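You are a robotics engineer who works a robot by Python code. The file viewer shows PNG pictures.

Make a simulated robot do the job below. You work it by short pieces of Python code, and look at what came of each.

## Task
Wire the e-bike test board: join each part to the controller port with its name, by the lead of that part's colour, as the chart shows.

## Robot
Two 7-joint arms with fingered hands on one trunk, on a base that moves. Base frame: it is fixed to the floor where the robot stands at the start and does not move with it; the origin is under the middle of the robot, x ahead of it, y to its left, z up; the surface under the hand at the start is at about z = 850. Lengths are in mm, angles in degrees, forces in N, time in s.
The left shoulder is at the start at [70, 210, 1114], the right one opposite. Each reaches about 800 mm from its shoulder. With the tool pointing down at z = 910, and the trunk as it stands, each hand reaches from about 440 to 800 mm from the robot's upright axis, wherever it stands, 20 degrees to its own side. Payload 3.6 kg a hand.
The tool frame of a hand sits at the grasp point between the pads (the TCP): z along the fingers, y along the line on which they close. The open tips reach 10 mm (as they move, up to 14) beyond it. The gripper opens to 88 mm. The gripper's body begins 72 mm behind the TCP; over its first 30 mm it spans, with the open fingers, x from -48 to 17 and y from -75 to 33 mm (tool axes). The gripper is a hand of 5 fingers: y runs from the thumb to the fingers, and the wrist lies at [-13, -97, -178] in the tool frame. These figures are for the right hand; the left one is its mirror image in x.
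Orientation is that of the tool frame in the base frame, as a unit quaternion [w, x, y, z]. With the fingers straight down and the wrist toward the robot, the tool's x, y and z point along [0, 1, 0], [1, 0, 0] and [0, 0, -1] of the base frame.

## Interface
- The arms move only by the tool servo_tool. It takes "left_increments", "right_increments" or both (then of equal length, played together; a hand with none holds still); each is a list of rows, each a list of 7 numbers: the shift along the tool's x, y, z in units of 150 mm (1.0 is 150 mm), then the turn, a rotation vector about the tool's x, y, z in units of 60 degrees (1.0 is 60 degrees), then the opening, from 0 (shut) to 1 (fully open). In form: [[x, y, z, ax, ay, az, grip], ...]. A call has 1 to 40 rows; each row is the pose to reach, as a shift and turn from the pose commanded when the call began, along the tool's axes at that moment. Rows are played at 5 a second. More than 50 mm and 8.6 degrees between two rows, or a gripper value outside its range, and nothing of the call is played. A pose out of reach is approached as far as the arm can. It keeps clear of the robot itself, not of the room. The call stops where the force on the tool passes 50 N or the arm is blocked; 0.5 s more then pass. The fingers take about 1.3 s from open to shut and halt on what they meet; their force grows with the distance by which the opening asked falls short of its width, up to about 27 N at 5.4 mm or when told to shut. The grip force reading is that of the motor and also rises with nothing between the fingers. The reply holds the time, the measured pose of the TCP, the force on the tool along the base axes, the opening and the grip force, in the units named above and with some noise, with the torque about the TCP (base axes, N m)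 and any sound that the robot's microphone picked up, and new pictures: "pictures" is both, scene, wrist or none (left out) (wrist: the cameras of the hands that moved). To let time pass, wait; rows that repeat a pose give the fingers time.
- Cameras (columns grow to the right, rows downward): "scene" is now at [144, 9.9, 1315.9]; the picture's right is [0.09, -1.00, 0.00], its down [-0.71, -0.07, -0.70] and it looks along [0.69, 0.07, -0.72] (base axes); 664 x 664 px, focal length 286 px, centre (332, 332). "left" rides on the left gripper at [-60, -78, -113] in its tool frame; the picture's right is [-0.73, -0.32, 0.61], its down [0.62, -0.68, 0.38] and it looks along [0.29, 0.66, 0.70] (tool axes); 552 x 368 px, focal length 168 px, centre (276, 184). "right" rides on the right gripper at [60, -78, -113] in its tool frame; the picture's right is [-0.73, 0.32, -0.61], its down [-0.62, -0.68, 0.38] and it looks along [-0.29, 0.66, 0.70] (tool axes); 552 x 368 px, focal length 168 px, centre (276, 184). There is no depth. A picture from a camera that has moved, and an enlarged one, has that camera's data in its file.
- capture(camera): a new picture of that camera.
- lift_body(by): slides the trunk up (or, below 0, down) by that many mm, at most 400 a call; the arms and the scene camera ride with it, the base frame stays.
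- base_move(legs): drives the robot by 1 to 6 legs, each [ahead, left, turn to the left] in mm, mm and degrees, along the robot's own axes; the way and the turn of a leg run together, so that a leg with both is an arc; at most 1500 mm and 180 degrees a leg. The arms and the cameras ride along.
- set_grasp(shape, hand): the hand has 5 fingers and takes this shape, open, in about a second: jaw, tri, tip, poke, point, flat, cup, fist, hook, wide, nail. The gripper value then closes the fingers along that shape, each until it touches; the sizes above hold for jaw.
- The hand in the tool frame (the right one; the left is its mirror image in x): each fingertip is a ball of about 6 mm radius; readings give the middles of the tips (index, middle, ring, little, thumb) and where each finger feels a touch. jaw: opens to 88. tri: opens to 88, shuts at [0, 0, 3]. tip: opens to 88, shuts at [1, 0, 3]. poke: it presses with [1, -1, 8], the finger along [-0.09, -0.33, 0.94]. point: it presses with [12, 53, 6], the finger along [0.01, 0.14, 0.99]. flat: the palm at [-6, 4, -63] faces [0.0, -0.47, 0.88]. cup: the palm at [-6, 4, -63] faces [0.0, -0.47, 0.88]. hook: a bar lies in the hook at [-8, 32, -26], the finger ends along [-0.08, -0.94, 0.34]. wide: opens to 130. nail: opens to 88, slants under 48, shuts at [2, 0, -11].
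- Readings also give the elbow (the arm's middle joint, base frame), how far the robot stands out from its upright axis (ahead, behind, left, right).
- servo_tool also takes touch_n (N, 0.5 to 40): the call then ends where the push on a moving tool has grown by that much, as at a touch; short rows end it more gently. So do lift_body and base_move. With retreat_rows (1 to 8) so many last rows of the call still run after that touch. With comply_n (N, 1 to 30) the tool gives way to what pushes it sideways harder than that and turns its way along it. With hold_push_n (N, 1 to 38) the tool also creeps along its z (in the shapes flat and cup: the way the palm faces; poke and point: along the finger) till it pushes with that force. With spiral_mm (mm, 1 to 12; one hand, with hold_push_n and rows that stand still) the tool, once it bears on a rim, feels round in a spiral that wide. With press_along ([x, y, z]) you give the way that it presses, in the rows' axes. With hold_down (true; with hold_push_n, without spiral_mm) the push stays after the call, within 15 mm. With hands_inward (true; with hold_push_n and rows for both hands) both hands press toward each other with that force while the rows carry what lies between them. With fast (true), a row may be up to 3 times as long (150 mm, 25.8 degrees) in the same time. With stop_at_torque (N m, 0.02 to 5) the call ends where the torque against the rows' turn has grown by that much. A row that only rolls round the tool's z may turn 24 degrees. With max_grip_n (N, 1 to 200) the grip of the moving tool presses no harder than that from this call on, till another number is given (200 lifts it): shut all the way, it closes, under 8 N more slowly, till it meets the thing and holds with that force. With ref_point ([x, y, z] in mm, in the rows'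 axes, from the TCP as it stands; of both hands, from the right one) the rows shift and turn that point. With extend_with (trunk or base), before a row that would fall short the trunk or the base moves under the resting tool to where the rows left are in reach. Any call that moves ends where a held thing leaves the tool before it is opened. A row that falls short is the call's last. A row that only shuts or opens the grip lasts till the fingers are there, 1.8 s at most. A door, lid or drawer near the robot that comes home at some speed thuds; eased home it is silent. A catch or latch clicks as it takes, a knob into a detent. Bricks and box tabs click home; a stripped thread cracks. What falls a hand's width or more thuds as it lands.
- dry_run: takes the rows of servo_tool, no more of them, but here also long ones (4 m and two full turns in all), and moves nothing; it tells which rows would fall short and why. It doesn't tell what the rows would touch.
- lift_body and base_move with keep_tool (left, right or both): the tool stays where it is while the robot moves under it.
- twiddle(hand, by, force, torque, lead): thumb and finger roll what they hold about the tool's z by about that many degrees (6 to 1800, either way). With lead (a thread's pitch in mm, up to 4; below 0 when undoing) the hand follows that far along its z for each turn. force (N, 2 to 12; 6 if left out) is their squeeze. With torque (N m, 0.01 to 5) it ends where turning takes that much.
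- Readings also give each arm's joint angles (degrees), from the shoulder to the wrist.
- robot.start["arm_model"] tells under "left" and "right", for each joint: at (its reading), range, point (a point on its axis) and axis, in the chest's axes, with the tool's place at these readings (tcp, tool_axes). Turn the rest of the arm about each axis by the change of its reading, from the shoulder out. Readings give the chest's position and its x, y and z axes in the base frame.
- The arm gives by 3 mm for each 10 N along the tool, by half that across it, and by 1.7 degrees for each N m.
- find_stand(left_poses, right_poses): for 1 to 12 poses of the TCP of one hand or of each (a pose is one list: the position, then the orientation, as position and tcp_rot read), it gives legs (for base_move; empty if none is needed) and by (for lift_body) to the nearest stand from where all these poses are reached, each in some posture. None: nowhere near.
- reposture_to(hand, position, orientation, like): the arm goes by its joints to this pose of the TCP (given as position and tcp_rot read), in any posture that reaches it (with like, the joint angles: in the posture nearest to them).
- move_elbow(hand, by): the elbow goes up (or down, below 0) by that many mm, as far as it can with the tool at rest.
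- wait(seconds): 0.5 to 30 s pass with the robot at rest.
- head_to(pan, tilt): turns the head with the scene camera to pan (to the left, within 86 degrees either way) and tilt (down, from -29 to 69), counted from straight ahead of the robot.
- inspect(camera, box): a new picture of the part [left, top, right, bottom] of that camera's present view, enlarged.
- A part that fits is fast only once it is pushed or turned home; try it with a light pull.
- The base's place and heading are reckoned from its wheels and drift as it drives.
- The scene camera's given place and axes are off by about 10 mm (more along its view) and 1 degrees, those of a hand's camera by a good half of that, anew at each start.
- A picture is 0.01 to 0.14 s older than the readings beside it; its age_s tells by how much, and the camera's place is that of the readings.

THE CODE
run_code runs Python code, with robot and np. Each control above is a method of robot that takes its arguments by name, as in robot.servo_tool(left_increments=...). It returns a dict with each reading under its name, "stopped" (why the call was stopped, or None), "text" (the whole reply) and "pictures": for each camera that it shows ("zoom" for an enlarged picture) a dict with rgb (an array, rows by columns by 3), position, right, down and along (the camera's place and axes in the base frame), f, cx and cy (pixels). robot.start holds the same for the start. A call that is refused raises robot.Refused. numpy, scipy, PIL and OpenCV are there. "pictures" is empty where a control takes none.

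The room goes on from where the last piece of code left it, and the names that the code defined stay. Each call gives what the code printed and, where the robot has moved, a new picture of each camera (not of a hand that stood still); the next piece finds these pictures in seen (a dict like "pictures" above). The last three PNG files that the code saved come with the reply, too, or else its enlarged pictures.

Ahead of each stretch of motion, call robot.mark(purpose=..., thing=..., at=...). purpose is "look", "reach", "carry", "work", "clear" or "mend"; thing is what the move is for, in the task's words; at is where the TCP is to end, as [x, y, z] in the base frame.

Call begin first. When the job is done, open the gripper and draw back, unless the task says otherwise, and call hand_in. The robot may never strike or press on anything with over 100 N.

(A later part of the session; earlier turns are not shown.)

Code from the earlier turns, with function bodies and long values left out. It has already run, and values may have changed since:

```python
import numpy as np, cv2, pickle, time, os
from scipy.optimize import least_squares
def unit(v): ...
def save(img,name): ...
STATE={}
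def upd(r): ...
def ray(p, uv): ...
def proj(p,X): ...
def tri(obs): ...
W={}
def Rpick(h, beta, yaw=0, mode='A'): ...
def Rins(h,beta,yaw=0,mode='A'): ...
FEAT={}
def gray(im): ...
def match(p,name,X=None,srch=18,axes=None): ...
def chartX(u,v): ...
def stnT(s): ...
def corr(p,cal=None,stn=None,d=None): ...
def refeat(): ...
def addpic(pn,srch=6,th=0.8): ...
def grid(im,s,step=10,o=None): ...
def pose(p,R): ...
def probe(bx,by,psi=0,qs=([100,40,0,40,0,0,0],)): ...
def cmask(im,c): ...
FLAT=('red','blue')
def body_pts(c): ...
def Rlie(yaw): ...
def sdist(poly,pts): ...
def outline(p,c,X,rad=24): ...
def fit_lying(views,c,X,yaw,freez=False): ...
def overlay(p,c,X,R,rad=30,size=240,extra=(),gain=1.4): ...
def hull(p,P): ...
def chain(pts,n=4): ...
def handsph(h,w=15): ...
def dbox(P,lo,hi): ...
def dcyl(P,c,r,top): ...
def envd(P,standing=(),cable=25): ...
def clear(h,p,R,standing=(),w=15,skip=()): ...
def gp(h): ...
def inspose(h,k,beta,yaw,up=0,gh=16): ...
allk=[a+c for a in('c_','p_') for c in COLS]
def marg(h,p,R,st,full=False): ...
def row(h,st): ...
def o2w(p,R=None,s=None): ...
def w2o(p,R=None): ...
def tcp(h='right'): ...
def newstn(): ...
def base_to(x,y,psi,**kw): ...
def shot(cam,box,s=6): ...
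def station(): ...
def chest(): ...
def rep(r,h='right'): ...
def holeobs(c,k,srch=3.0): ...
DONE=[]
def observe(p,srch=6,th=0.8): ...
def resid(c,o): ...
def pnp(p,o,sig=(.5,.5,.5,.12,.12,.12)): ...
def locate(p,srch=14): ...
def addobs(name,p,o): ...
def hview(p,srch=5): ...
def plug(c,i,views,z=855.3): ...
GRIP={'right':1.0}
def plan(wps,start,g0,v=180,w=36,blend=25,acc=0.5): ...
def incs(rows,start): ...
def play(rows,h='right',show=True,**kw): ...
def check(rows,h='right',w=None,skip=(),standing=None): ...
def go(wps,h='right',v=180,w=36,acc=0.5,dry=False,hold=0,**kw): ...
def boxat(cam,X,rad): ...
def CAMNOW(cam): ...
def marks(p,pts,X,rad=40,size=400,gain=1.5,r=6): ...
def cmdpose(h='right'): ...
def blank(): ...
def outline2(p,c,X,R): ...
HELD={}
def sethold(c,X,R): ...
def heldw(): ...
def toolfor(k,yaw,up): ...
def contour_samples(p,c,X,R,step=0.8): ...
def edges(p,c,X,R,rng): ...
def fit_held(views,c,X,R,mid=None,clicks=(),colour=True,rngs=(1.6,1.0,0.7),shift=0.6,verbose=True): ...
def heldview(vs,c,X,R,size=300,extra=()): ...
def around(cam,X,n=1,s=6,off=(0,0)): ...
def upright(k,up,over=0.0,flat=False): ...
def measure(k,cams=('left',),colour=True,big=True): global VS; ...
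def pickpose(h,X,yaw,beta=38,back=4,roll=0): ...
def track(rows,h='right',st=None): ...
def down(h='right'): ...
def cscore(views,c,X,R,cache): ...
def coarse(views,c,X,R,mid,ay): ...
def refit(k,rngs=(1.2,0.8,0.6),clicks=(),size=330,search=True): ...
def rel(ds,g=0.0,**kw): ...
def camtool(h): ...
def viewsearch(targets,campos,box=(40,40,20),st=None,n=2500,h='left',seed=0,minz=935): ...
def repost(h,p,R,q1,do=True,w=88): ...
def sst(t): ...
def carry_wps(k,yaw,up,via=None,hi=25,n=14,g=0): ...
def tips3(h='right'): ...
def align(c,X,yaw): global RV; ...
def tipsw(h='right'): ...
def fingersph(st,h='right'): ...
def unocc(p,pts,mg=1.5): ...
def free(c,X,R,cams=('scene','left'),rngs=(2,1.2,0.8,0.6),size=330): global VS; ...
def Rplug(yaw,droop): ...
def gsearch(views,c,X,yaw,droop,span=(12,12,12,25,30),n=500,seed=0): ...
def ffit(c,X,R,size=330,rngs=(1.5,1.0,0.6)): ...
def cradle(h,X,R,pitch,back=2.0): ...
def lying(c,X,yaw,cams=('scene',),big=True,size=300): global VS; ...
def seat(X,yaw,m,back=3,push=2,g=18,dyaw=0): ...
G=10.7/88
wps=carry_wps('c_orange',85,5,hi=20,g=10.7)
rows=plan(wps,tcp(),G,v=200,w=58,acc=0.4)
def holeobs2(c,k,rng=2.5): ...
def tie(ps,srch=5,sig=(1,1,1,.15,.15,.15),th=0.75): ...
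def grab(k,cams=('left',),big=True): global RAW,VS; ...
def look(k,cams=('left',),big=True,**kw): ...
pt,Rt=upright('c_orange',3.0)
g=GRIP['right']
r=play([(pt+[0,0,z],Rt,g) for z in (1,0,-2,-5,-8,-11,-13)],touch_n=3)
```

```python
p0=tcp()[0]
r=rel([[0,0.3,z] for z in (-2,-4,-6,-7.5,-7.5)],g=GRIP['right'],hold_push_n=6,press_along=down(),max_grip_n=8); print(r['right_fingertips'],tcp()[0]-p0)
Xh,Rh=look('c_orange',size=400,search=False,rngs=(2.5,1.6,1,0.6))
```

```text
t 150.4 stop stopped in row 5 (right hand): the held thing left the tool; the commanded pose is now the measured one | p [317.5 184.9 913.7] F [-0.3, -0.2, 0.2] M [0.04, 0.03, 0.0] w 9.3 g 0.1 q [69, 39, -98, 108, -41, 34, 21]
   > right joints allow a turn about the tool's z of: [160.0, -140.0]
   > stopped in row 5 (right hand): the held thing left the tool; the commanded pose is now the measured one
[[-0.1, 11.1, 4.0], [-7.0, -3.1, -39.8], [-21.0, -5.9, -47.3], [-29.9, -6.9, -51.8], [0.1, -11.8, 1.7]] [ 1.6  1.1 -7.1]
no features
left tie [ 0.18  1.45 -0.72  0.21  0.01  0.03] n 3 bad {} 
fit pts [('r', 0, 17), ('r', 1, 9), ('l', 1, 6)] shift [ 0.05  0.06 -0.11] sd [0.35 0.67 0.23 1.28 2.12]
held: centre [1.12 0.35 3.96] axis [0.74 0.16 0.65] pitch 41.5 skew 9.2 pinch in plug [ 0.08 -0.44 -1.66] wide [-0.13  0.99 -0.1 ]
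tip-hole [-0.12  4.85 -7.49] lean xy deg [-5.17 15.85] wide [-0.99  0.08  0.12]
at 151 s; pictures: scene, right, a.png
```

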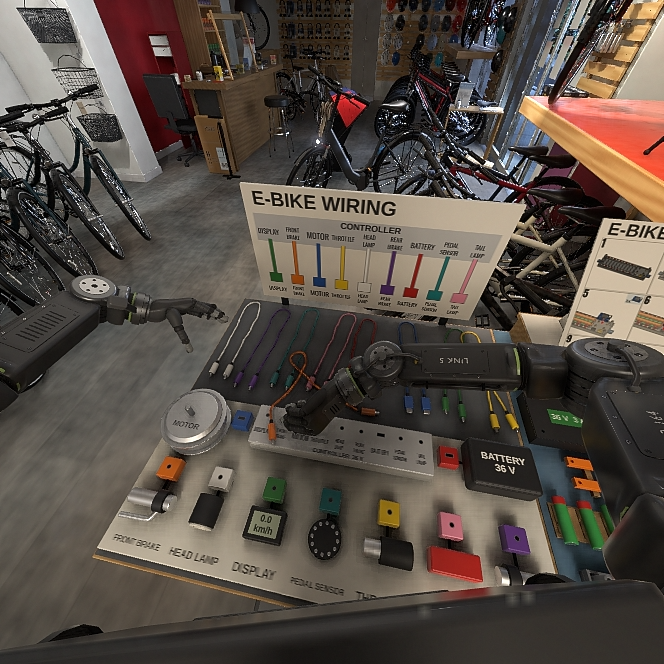

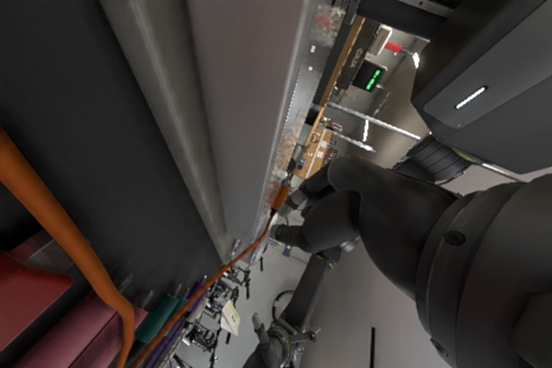

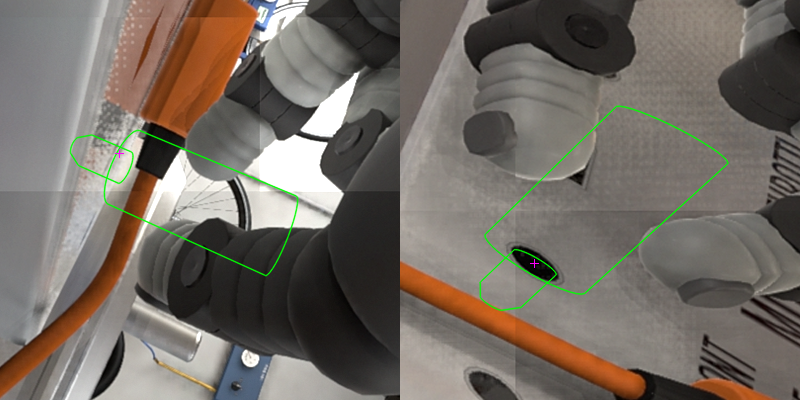

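```python
import os
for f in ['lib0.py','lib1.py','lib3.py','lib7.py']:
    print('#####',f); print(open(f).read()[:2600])
s=robot.capture(camera='scene')['pictures']['scene']; l=robot.capture(camera='left')['pictures']['left']; r=robot.capture(camera='right')['pictures']['right']
save(cv2.resize(s['rgb'],None,fx=1.6,fy=1.6,interpolation=cv2.INTER_CUBIC),'a'); save(np.vstack([cv2.resize(x['rgb'],None,fx=1.8,fy=1.8,interpolation=cv2.INTER_CUBIC) for x in (l,r)]),'b')
```

```text
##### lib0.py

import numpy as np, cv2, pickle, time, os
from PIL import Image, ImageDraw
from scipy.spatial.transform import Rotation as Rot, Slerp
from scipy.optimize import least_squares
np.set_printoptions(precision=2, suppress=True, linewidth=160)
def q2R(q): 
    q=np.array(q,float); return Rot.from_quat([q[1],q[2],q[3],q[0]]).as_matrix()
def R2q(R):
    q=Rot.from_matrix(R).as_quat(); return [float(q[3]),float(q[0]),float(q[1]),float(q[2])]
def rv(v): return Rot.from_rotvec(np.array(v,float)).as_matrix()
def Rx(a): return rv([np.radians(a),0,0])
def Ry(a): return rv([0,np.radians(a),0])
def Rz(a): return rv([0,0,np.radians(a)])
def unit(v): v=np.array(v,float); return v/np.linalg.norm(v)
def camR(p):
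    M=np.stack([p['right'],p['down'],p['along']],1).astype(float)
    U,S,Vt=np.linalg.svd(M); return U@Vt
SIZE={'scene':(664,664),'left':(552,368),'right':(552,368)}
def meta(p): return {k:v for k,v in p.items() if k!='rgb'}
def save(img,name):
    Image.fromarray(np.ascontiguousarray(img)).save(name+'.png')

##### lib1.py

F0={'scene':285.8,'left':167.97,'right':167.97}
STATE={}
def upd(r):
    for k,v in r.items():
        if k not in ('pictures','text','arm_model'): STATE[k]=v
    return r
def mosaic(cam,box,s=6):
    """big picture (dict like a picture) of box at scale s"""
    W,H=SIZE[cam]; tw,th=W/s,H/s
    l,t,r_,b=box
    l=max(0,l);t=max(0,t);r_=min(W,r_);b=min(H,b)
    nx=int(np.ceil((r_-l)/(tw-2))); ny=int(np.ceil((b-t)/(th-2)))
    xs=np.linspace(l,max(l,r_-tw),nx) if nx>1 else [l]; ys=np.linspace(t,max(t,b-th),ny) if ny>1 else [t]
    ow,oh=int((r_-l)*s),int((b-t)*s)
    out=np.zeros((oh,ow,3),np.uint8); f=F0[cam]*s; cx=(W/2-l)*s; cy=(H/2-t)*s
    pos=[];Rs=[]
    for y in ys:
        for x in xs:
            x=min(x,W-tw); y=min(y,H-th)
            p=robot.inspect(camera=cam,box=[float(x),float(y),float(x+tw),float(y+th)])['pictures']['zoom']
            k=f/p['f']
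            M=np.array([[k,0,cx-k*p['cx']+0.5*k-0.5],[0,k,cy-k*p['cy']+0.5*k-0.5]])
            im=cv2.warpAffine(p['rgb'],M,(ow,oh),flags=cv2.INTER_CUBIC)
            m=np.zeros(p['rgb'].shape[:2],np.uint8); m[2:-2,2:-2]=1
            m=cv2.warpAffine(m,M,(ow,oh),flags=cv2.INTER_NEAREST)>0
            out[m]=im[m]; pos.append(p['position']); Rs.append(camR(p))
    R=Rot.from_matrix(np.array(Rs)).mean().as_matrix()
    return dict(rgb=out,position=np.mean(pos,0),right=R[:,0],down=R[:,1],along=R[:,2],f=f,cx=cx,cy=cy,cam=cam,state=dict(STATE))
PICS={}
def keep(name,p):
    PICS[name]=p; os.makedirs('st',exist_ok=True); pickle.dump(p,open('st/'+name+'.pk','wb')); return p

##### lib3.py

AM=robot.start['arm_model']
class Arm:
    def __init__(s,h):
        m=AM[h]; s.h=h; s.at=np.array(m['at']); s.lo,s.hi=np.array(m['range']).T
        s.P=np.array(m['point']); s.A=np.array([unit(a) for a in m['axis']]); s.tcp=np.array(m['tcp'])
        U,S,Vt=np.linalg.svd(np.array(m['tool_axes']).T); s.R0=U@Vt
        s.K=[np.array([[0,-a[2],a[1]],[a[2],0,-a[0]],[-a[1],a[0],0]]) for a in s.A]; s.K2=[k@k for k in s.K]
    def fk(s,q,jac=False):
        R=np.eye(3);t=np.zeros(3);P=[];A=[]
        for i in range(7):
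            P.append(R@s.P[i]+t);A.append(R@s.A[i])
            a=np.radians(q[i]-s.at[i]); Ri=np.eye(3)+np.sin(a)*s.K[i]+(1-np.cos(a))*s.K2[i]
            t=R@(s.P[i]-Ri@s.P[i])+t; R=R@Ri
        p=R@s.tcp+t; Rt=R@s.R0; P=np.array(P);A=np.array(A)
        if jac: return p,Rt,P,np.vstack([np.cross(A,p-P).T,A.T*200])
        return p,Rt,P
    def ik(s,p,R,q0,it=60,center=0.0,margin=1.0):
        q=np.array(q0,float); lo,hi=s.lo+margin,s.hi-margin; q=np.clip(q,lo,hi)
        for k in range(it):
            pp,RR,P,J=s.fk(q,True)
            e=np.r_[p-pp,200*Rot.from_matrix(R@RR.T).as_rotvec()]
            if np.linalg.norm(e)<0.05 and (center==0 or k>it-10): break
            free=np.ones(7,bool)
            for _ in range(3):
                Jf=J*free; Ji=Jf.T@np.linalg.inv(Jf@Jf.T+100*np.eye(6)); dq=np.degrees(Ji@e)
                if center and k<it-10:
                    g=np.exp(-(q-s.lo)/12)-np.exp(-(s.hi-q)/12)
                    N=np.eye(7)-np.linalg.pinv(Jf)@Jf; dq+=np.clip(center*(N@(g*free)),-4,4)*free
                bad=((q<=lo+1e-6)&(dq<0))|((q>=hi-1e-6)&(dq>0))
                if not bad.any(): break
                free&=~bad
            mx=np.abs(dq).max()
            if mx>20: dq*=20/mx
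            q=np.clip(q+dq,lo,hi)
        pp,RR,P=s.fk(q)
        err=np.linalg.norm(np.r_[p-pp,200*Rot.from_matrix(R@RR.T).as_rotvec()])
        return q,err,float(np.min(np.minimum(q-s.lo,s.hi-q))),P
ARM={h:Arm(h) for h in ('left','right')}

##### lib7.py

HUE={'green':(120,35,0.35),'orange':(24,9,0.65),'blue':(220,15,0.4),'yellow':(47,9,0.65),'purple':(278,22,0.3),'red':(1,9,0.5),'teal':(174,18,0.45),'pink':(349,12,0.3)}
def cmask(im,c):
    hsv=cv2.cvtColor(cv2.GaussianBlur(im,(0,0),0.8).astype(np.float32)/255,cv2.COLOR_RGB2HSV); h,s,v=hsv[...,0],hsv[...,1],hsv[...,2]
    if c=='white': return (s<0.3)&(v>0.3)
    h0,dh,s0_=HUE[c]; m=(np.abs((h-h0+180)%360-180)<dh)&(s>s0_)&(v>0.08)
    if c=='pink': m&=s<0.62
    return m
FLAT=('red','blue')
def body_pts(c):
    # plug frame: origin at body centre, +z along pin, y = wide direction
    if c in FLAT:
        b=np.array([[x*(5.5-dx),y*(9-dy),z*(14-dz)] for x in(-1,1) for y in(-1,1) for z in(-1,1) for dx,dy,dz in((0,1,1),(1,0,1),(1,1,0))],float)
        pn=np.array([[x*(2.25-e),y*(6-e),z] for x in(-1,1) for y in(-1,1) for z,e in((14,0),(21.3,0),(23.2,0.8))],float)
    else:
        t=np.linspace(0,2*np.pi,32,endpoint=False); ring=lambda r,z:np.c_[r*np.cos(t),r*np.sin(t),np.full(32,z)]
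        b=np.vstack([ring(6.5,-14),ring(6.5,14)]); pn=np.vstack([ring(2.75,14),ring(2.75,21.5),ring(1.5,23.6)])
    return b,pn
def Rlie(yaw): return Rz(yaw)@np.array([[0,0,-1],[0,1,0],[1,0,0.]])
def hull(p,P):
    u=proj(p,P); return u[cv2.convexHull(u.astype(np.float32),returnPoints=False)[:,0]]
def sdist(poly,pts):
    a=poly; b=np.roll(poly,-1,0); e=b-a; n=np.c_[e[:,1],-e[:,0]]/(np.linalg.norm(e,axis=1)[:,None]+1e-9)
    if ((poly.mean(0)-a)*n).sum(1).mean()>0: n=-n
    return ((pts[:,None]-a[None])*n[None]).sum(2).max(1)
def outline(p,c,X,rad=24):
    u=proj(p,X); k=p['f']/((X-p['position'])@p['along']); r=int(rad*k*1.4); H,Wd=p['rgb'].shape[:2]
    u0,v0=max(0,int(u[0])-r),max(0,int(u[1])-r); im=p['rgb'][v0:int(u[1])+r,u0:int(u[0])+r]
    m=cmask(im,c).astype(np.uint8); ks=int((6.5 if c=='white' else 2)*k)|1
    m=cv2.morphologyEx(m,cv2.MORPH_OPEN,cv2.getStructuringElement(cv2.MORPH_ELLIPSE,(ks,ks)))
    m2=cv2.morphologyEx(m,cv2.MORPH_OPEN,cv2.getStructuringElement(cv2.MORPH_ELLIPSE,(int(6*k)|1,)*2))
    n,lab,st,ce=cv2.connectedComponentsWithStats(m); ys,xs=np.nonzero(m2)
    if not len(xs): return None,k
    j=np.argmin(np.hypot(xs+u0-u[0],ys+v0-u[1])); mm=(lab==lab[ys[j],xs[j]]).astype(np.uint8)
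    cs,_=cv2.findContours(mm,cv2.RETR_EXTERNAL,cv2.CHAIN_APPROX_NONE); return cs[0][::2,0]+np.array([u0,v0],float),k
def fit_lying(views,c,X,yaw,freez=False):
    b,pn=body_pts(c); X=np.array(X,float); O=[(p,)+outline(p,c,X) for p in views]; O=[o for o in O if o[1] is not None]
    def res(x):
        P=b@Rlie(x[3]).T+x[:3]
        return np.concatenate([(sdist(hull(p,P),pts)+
at 151 s; pictures: a.png, b.png
```

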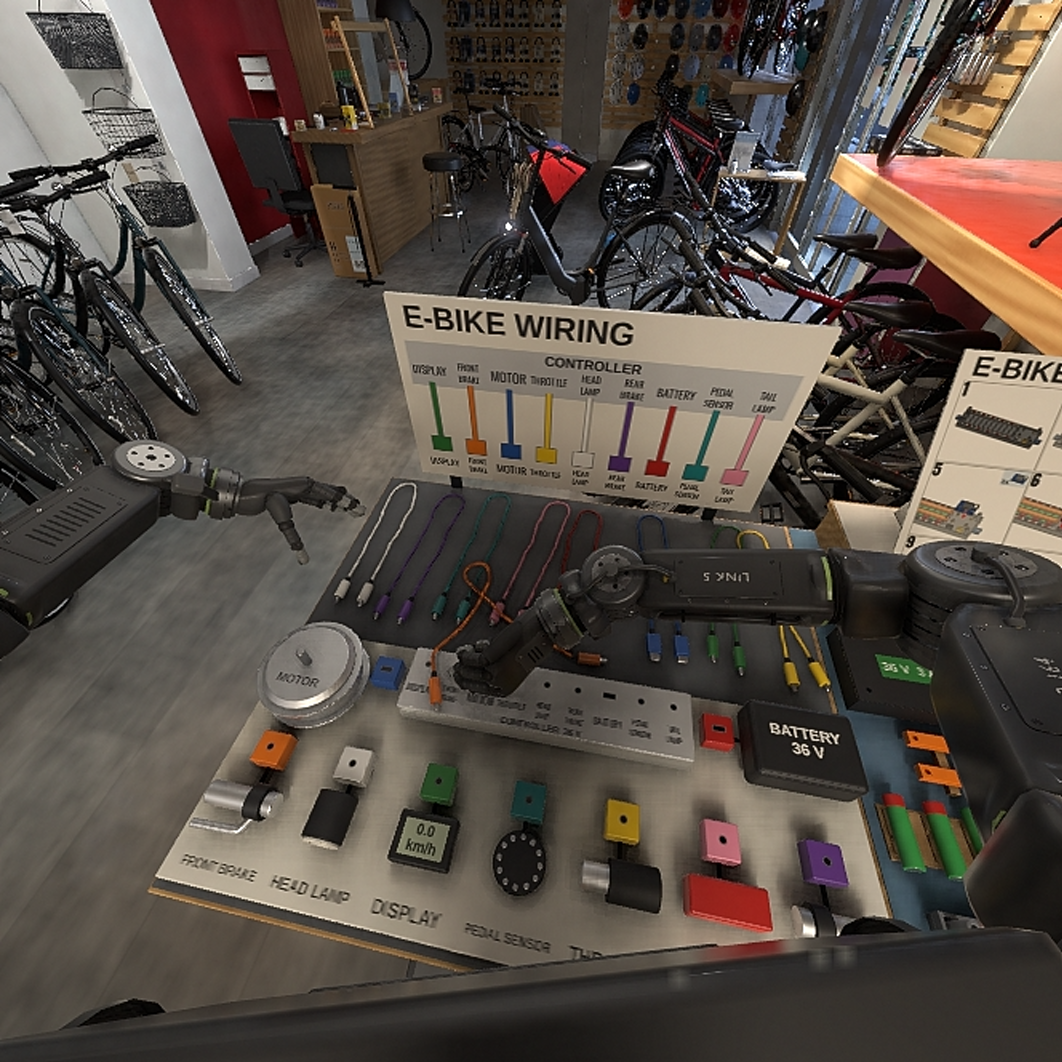

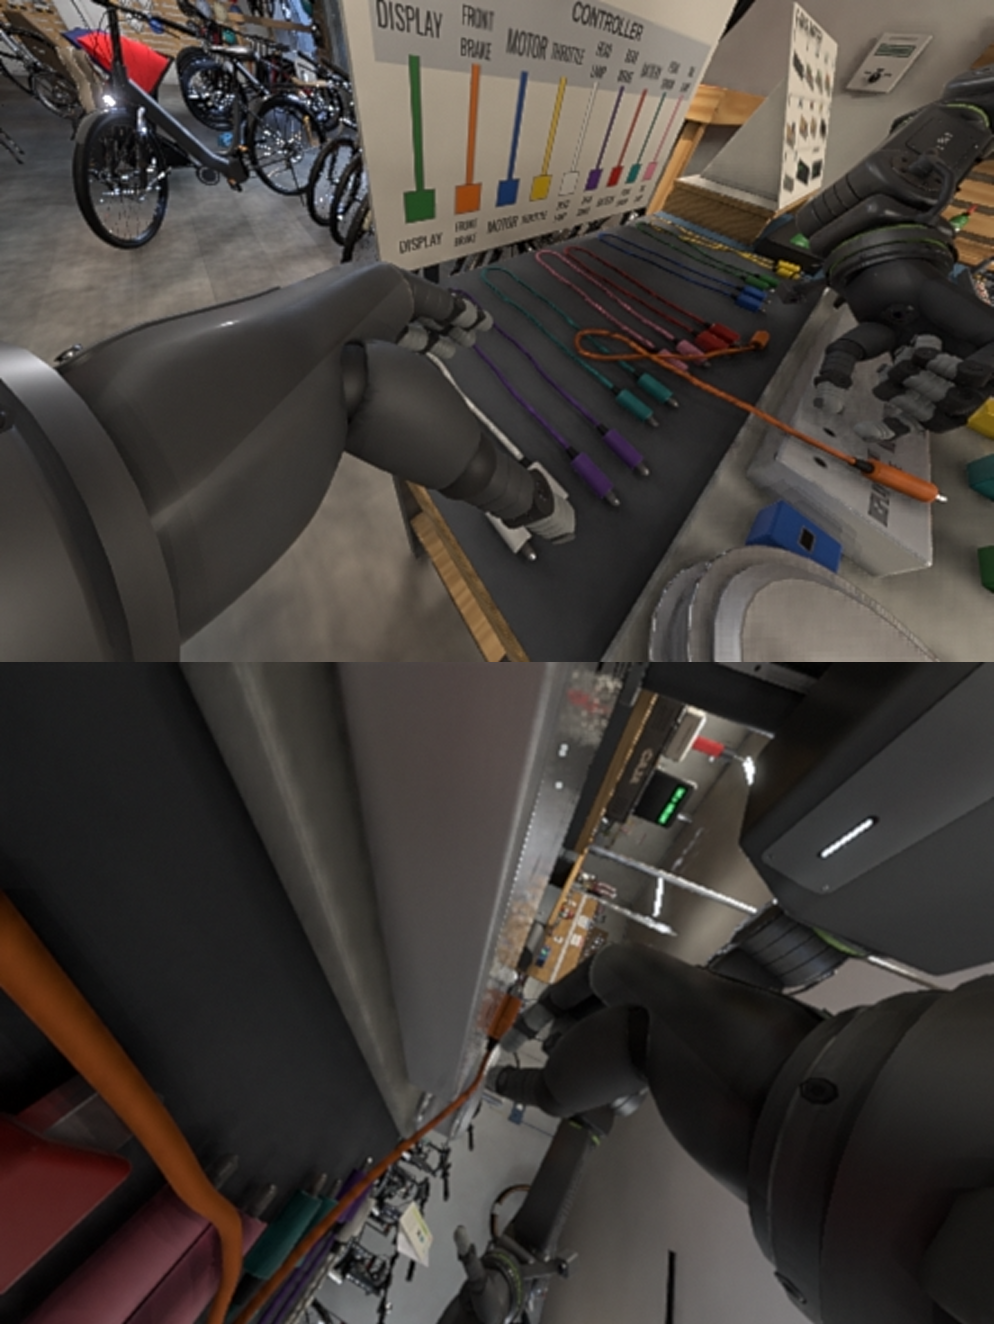

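```python
a=shot('left',[430,190,530,260],6); b=shot('left',[260,250,340,320],6); c=shot('left',[210,145,300,215],6); d=shot('right',[255,150,345,260],6)
def gam(im,g=0.6): return (255*(im/255.)**g).astype(np.uint8)
def pad(im,H,Wd): 
    o=np.zeros((H,Wd,3),np.uint8); o[:min(H,im.shape[0]),:min(Wd,im.shape[1])]=im[:H,:Wd]; return o
save(np.vstack([np.hstack([pad(gam(a['rgb']),420,600),pad(gam(b['rgb']),420,560)]),np.hstack([pad(gam(c['rgb']),660,600),pad(gam(d['rgb']),660,560)])]),'a')
print(STATE['right_fingertips'],STATE['left_fingertips'])
print(sorted(os.listdir('st')))
```

```text
[[-0.1, 11.1, 4.0], [-7.0, -3.1, -39.8], [-21.0, -5.9, -47.3], [-29.9, -6.9, -51.8], [0.1, -11.8, 1.7]] [[-5.5, 48.6, 1.3], [8.8, 50.3, 2.5], [22.8, 49.6, -0.3], [36.0, 47.9, -16.4], [0.2, -50.8, 0.5]]
['l0.pk', 'l12.pk', 'l3.pk', 'r0.pk', 'r1.pk', 'r3.pk', 'r4.pk', 'r5.pk', 's0.pk', 's1.pk', 's2.pk', 's3.pk', 's5.pk']
at 151 s; pictures: a.png
```

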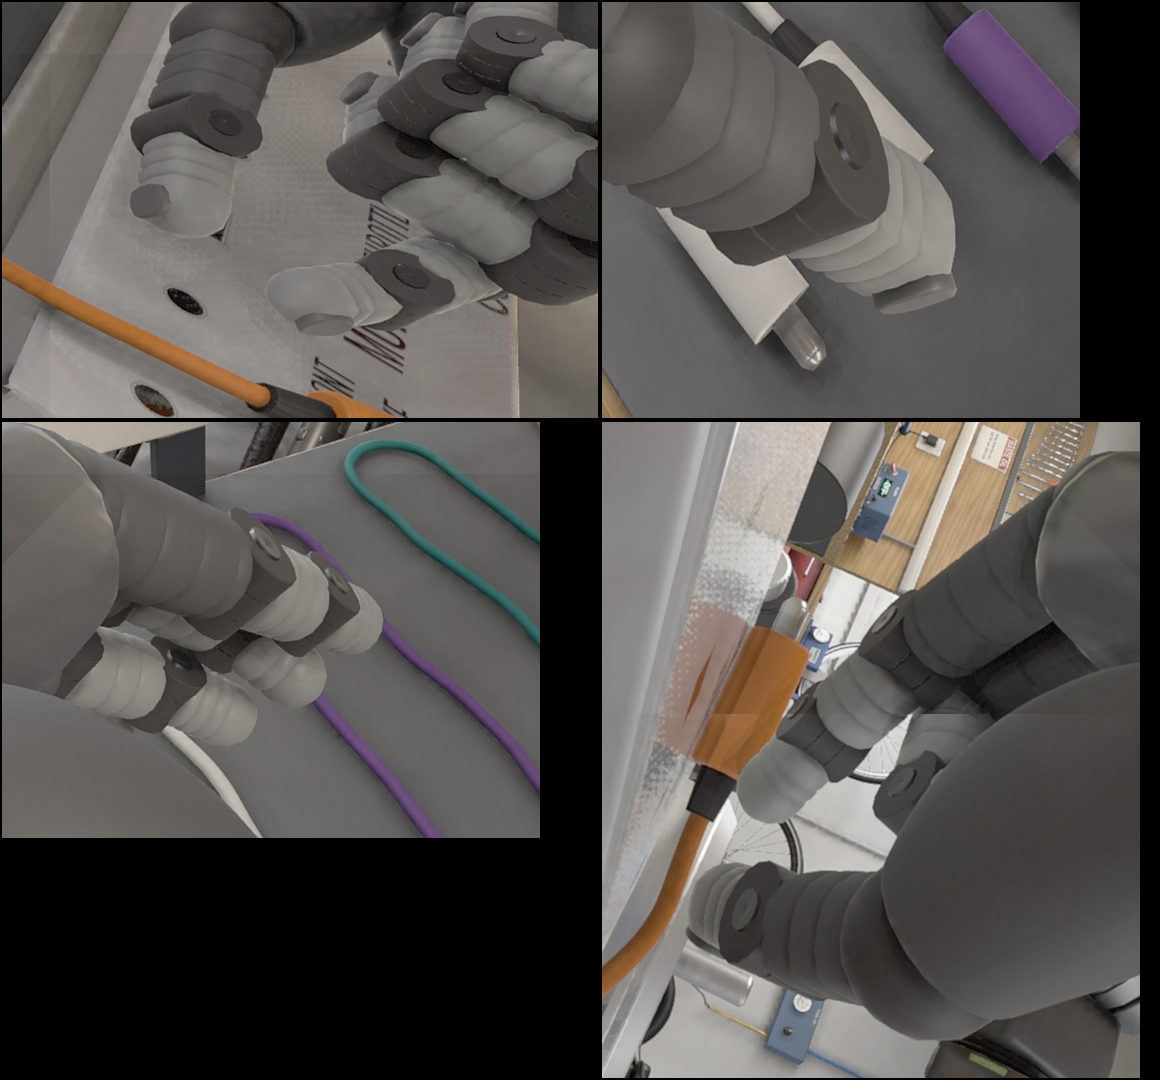

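```python
import inspect as _i
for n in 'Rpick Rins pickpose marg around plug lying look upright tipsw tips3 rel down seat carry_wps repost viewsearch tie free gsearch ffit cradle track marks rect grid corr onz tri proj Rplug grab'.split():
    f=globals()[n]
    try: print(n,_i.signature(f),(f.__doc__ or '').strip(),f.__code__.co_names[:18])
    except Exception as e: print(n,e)
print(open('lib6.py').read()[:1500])
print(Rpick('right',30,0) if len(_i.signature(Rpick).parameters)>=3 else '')
print(Rins('right',30,0))
```

```text
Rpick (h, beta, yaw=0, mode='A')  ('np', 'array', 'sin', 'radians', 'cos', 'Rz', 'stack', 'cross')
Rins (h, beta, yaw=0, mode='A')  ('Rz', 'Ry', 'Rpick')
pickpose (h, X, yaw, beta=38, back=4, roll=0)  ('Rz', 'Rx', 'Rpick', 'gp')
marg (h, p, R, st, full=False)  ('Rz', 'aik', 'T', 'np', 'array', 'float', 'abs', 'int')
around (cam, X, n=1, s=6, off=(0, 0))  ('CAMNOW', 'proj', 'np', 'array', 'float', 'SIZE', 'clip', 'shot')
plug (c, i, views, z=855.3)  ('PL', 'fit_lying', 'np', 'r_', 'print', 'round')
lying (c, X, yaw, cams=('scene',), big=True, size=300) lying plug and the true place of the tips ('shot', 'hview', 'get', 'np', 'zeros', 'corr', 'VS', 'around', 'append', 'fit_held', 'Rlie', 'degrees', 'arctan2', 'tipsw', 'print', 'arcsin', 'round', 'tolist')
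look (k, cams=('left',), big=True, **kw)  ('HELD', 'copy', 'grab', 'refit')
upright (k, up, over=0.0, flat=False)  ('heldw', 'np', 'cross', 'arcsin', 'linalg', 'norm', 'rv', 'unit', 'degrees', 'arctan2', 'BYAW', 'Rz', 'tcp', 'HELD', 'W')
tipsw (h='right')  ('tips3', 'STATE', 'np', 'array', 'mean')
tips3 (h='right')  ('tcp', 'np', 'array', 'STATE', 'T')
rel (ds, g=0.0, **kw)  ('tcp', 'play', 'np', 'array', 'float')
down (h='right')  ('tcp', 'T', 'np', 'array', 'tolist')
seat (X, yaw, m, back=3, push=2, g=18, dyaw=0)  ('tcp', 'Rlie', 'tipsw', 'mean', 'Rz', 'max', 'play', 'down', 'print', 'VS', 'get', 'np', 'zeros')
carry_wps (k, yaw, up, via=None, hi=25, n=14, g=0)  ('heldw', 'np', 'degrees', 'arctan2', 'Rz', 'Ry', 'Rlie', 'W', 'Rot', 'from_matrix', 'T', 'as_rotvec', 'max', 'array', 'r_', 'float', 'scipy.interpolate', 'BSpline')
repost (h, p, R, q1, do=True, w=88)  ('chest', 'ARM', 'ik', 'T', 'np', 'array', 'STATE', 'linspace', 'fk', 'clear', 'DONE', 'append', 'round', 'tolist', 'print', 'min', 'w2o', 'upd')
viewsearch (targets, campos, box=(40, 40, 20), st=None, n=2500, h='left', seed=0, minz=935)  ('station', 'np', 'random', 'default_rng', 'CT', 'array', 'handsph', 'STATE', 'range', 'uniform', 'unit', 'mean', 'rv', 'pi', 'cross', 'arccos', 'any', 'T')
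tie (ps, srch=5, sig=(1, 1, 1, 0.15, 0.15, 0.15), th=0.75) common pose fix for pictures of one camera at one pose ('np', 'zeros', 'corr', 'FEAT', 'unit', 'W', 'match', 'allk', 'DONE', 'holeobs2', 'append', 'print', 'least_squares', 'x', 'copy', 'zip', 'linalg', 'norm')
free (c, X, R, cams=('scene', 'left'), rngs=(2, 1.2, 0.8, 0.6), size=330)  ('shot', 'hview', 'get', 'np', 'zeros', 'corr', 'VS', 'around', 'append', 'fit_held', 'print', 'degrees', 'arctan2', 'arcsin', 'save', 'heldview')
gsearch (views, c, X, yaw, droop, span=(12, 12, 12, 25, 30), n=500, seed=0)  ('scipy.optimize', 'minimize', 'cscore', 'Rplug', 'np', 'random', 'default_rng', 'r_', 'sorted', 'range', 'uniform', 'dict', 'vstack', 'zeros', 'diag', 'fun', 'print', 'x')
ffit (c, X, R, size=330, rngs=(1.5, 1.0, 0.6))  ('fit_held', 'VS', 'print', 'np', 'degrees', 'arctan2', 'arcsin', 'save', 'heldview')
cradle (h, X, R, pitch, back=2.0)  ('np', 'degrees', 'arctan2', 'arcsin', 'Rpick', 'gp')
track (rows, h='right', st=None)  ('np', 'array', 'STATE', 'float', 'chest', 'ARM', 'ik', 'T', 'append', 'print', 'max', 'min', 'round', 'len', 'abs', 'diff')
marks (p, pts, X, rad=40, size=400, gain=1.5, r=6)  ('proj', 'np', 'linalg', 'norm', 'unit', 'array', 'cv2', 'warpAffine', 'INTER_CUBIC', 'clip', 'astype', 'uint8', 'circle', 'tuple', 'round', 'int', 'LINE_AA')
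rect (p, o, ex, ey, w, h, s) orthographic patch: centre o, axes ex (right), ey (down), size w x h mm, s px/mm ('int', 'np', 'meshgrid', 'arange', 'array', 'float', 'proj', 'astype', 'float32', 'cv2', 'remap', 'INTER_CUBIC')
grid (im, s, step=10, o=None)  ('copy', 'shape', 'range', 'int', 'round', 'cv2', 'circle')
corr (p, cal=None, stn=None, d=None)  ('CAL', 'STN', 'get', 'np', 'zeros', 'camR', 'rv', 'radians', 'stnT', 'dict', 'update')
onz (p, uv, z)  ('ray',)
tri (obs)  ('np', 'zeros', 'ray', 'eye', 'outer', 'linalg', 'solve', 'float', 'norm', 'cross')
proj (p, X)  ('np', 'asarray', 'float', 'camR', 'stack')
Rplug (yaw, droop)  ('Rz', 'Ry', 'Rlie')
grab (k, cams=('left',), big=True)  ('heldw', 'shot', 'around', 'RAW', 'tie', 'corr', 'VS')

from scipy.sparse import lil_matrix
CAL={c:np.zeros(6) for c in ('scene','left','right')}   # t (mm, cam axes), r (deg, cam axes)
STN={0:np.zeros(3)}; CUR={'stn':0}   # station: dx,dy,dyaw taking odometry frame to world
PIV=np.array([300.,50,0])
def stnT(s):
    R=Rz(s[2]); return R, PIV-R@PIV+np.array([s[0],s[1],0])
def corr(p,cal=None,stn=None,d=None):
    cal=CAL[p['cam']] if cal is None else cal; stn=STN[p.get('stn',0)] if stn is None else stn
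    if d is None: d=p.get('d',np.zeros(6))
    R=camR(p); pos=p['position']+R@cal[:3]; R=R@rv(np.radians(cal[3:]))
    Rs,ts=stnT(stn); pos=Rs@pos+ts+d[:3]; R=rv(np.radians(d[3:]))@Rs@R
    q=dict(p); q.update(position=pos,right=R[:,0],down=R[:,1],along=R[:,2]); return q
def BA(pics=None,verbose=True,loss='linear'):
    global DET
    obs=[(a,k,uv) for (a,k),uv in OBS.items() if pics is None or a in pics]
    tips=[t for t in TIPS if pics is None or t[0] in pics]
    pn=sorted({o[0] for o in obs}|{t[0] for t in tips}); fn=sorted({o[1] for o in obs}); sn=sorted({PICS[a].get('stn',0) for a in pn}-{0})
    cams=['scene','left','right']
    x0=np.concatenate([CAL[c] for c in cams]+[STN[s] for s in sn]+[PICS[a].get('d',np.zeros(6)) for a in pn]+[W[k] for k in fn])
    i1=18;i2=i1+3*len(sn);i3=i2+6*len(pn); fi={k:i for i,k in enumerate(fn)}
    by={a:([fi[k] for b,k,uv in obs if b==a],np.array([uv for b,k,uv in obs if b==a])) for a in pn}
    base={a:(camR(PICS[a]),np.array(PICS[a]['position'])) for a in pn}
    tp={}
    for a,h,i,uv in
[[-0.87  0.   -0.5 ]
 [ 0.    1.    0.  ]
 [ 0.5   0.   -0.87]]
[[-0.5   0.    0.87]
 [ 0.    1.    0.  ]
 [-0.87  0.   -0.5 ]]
at 151 s; pictures: none, as the robot has not moved
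```

```python
Xf,Rf=free('orange',np.array([285,205,902.]),Rlie(0))
print(Xf,Rf[:,2])
yawp=np.degrees(np.arctan2(-Rf[1,2],-Rf[0,2])); print(yawp)
pk,Rk=pickpose('right',Xf,yawp,beta=30,back=4)
p0,R0=tcp()
wps=[(p0+[0,-8,25],R0,None),(pk+[0,-10,60],Rk,None)]
rows=go(wps,dry=True,w=40); track(rows)
```

```text
few features []
scene n 5 res 0.02 0.06 d [-0.16 -0.1  -0.09 -0.01  0.14 -0.06]
left n 4 res 0.05 0.14 d [ 0.64  1.43 -0.4   0.25 -0.   -0.07]
fit pts [('r', 0, 54), ('r', 1, 17), ('s', 0, 71), ('s', 1, 11), ('l', 0, 116), ('l', 1, 15)] shift [-0.22 -0.21  0.57] sd [0.19 0.25 0.05 0.2  0.2 ]
plug [283.99 205.96 901.4 ] yaw 22.2 droop 0.5
[283.99 205.96 901.4 ] [-0.93 -0.38 -0.01]
22.220720271997042
rows 17 min clear [(16.6, 'ctrl', 0, 0), (27.2, 'ctrl', 0, 1)] | dry: every row is in reach right fingertips at the last pose, as now bent (base frame): [[281.0, 209.0, 960.0], [313.0, 206.0, 995.0], [328.0, 210.0, 994.0], [338.0, 213.0, 994.0], [291.0, 188.0, 962.0]]
track: max err 0.0 min margin 20 end q [ 107.    9. -126.   91.  -13.   47.  126.] max step 10.0
at 151 s; pictures: scene, a.png
```

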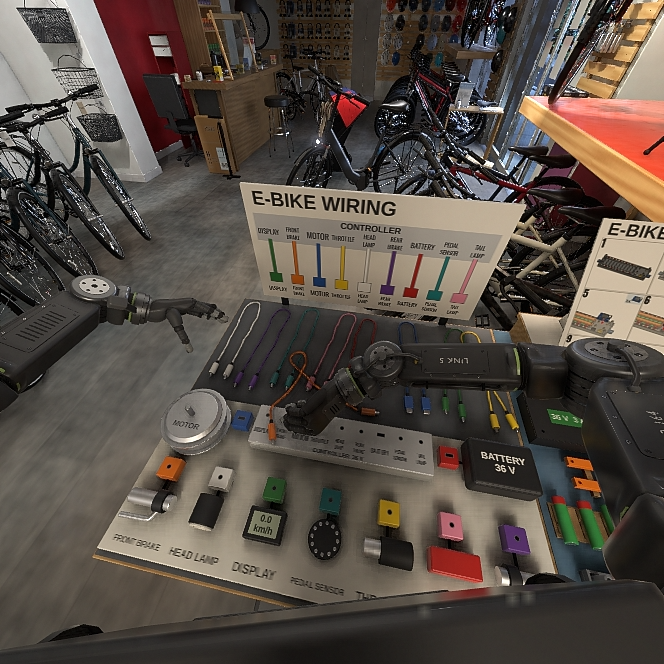

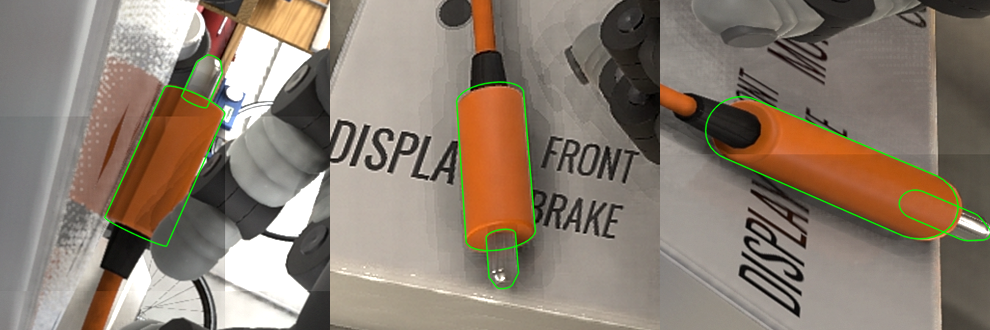

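```python
robot.mark(purpose='mend',thing='orange lead plug',at=[float(x) for x in pk])
wps=[(p0+[0,-8,25],R0,None),(pk+[0,-3,45],Rk,None)]
r=go(wps,w=40,max_grip_n=200)
r=upd(robot.set_grasp(shape='nail',hand='right')); GRIP['right']=1.0; rep(r); print(r['right_fingertips'])
r=go([(pk+[0,0,22],Rk,24)],hold=1); print(r['right_fingertips'])
X=tcp()[0]
vs=[around(c,X,1,4) for c in ('scene','left','right')]
save(np.vstack([np.hstack([pad(gam(v['rgb']),664,664) for v in vs[:1]]+[np.vstack([pad(gam(v['rgb']),332,552) for v in vs[1:]])])]),'a')
```

```text
t 155.1 stop None | p [288.2 206.2 949.3] F [-0.1, -0.3, 0.2] M [0.02, 0.03, 0.03] w 9.3 g 0.0 q [102, 10, -122, 90, -20, 47, 131]
   > right joints allow a turn about the tool's z of: [50.0, -40.0]
t 156.0 stop None | p [288.6 206.4 948.3] F [0.1, -0.1, 0.2] M [0.0, -0.01, 0.01] w 77.9 g 0.0 q [102, 10, -123, 90, -20, 47, 131]
[[0.3, 46.0, 2.8], [-7.0, -3.1, -39.8], [-21.0, -5.9, -47.3], [-29.9, -6.9, -51.8], [0.5, -49.0, 1.6]]
t 158.3 stop None | p [289.6 209.  926.9] F [0.3, 0.3, 0.5] M [0.02, 0.03, -0.05] w 22.0 g 0.0 q [99, 9, -122, 88, -23, 47, 131]
   > right joints allow a turn about the tool's z of: [50.0, -40.0]
[[2.8, 12.9, -12.9], [-7.7, -3.2, -41.4], [-21.0, -5.9, -47.3], [-30.3, -7.5, -53.0], [1.4, -15.6, -13.3]]
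at 158 s; pictures: scene, right, a.png
```

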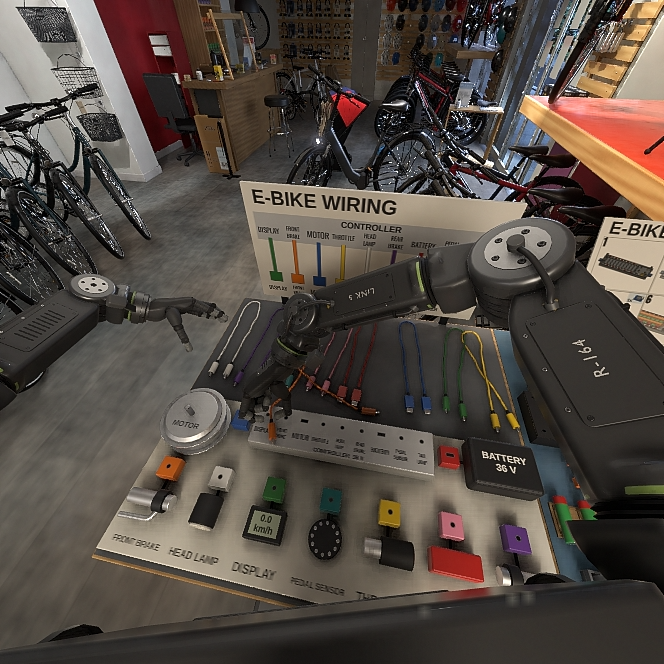

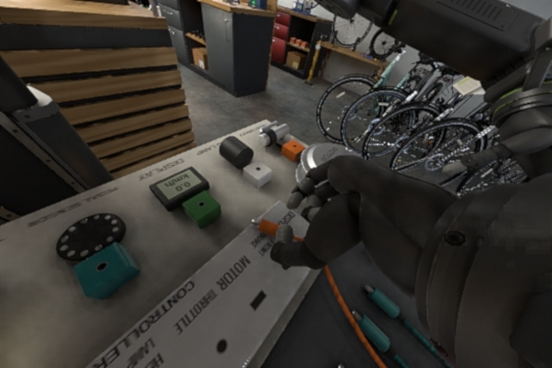

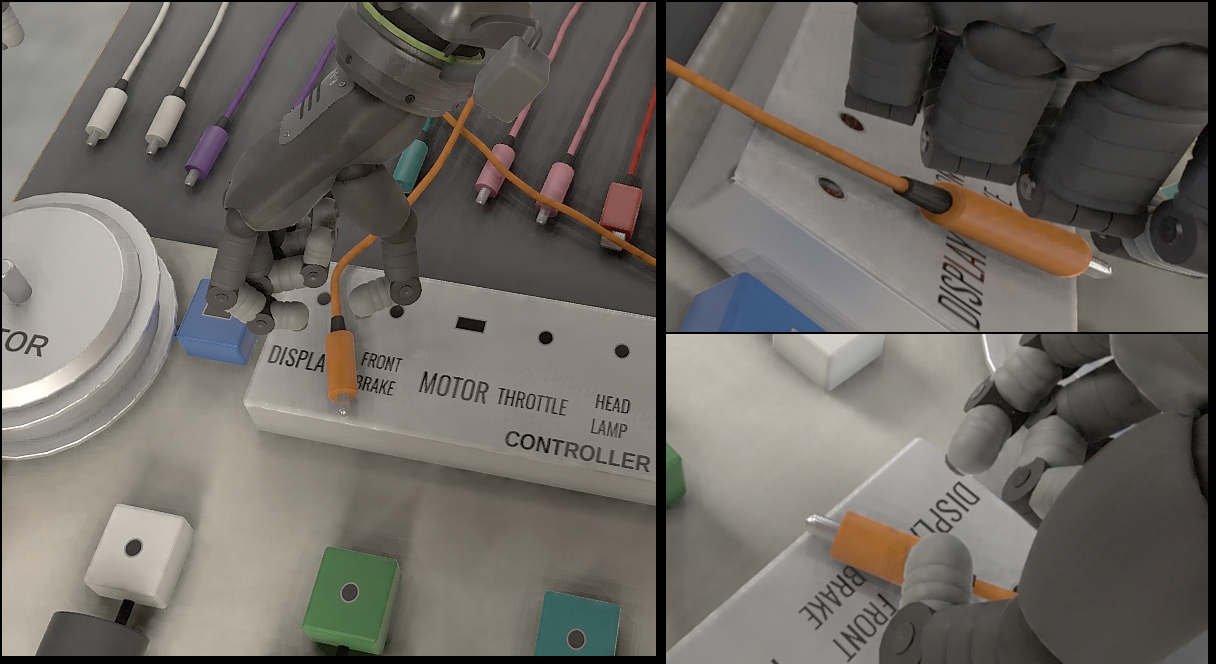

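```python
p,R=tcp(); X=p+R@np.array([0,0,-20.])
vs=[around(c,X,1,6) for c in ('scene','left','right')]
VN=[corr(v) for v in vs]
tp=p+np.array(STATE['right_fingertips'])@R.T
def draw(v,pts,k=1.6,r=6):
    im=cv2.resize(gam(v['rgb']),None,fx=k,fy=k,interpolation=cv2.INTER_CUBIC)
    for Y in pts:
        u=proj(v,Y[:3])*k; rr=(Y[3] if len(Y)>3 else r)*v['f']/((Y[:3]-v['position'])@v['along'])*k
        cv2.circle(im,tuple(np.round(u).astype(int)),int(rr),(0,255,0),1,cv2.LINE_AA)
    for x in range(0,im.shape[1],100): cv2.putText(im,str(x),(x,12),0,0.4,(255,255,0),1); im[:,x:x+1:][::8]=(255,255,0)
    for y in range(100,im.shape[0],100): cv2.putText(im,str(y),(0,y),0,0.4,(255,255,0),1); im[y,::8]=(255,255,0)
    return im
save(draw(VN[0],tp),'a'); save(draw(VN[2],tp,2),'b'); save(draw(VN[1],tp,2),'c')
```

```text
at 158 s; pictures: a.png, b.png, c.png
```

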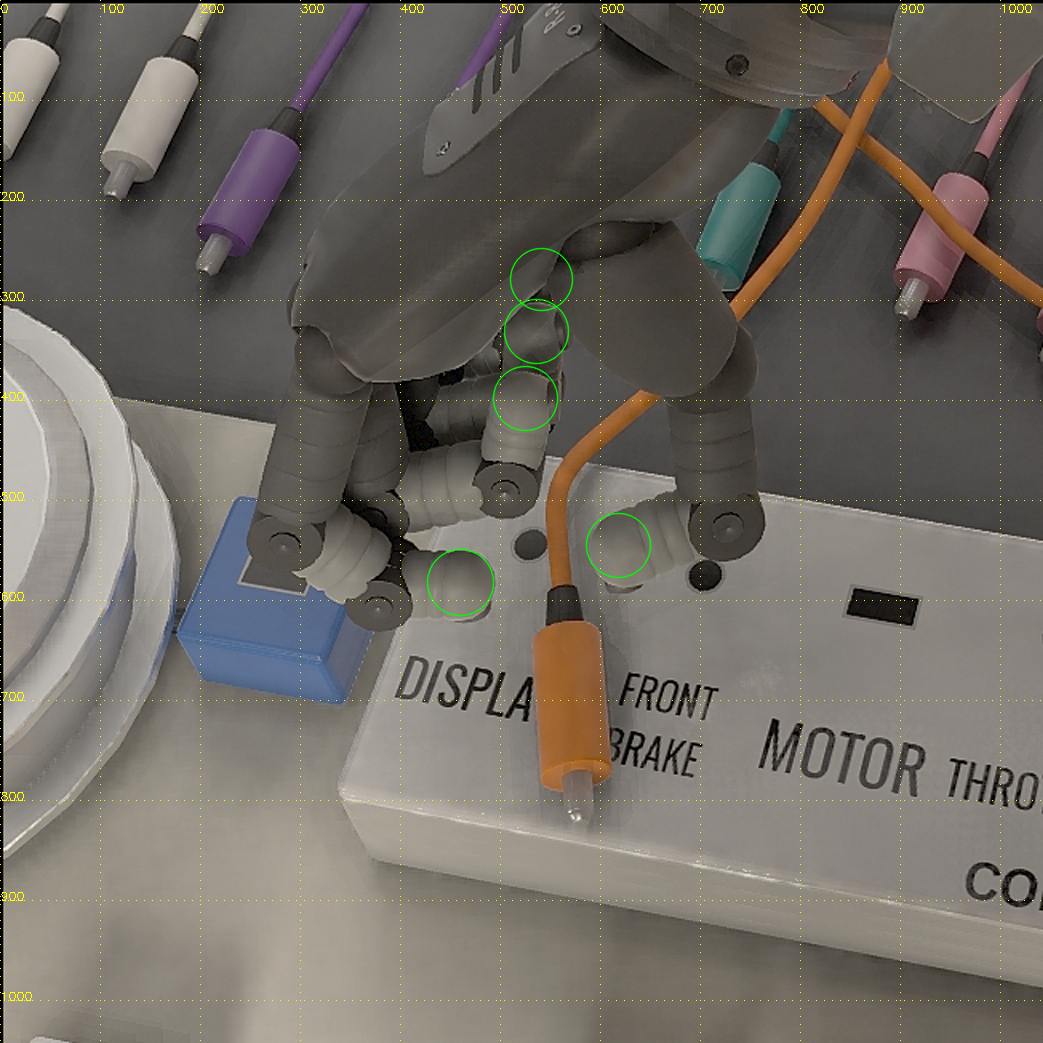

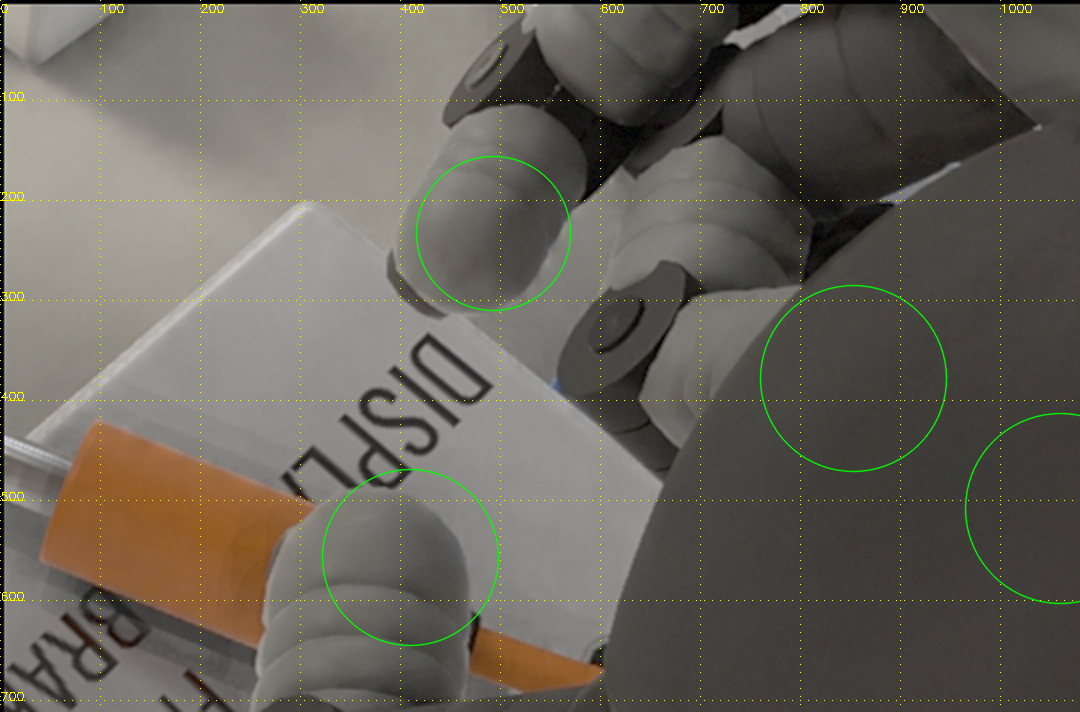

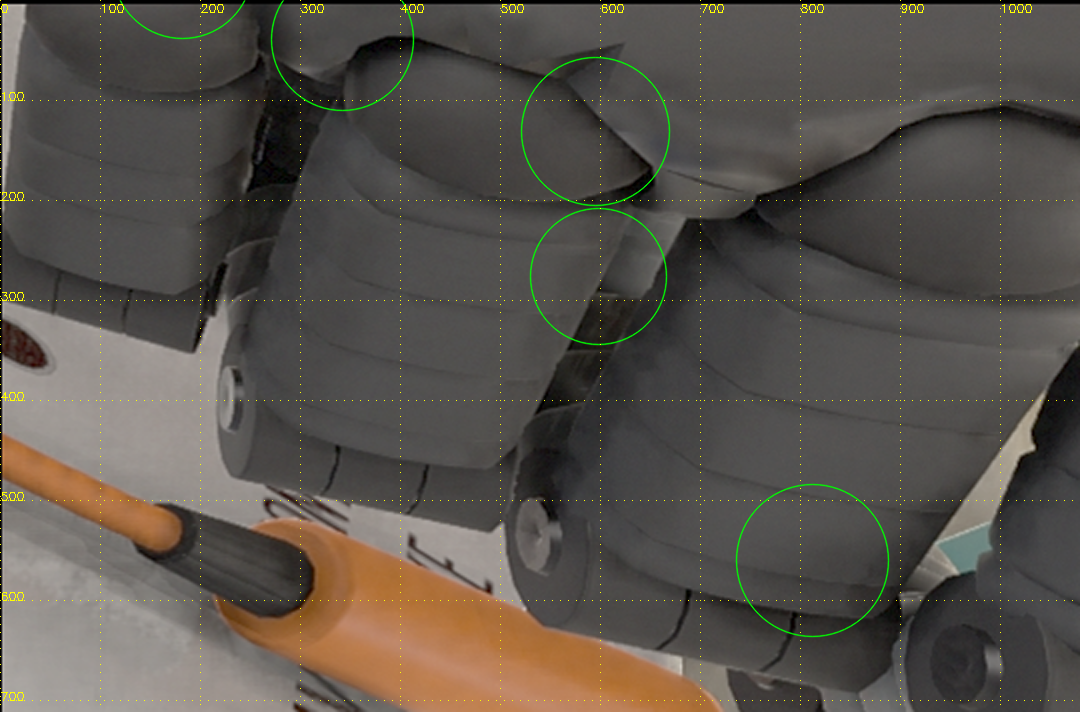

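```python
def T2(a,b):
    o=tri([(VN[0],np.array(a)/1.6),(VN[2],np.array(b)/2.)]); return R.T@(o[0]-p),o[1]
print('mid DIP hub',T2((507,490),(617,322)))
print('idx DIP hub',T2((378,607),(487,66)))
print('idx nail end',T2((485,615),(420,305)))
def onx(v,uv,x):
    o,d=v['position'],None
    rr=ray(v,np.array(uv)); d=rr[1] if isinstance(rr,tuple) else rr
    o=R.T@(o-p); d=R.T@d; return o+d*(x-o[0])/d[0]
print('idx PIP',onx(VN[0],(283/1.6,545/1.6),11),'thumb IP',onx(VN[0],(728/1.6,525/1.6),8),'mid PIP',onx(VN[0],(380/1.6,520/1.6),-2),'idx MCP',onx(VN[0],(325/1.6,360/1.6),14))
print(R.T@(VN[0]['position']-p))
```

```text
mid DIP hub (array([ -0.57,   1.77, -26.9 ]), [0.6890525162554076, 0.6890525162554766])
idx DIP hub (array([  8.32,  26.47, -13.85]), [0.5881452831743529, 0.5881452831743392])
idx nail end (array([ 1.52,  9.95, -4.19]), [0.005672651349251017, 0.005672651349244517])
idx PIP [ 11.    39.55 -32.04] thumb IP [  8.   -36.04 -17.24] mid PIP [ -2.    25.12 -25.51] idx MCP [ 14.    25.37 -67.64]
[ 447.96  -59.   -297.23]
at 158 s; pictures: none, as the robot has not moved
```

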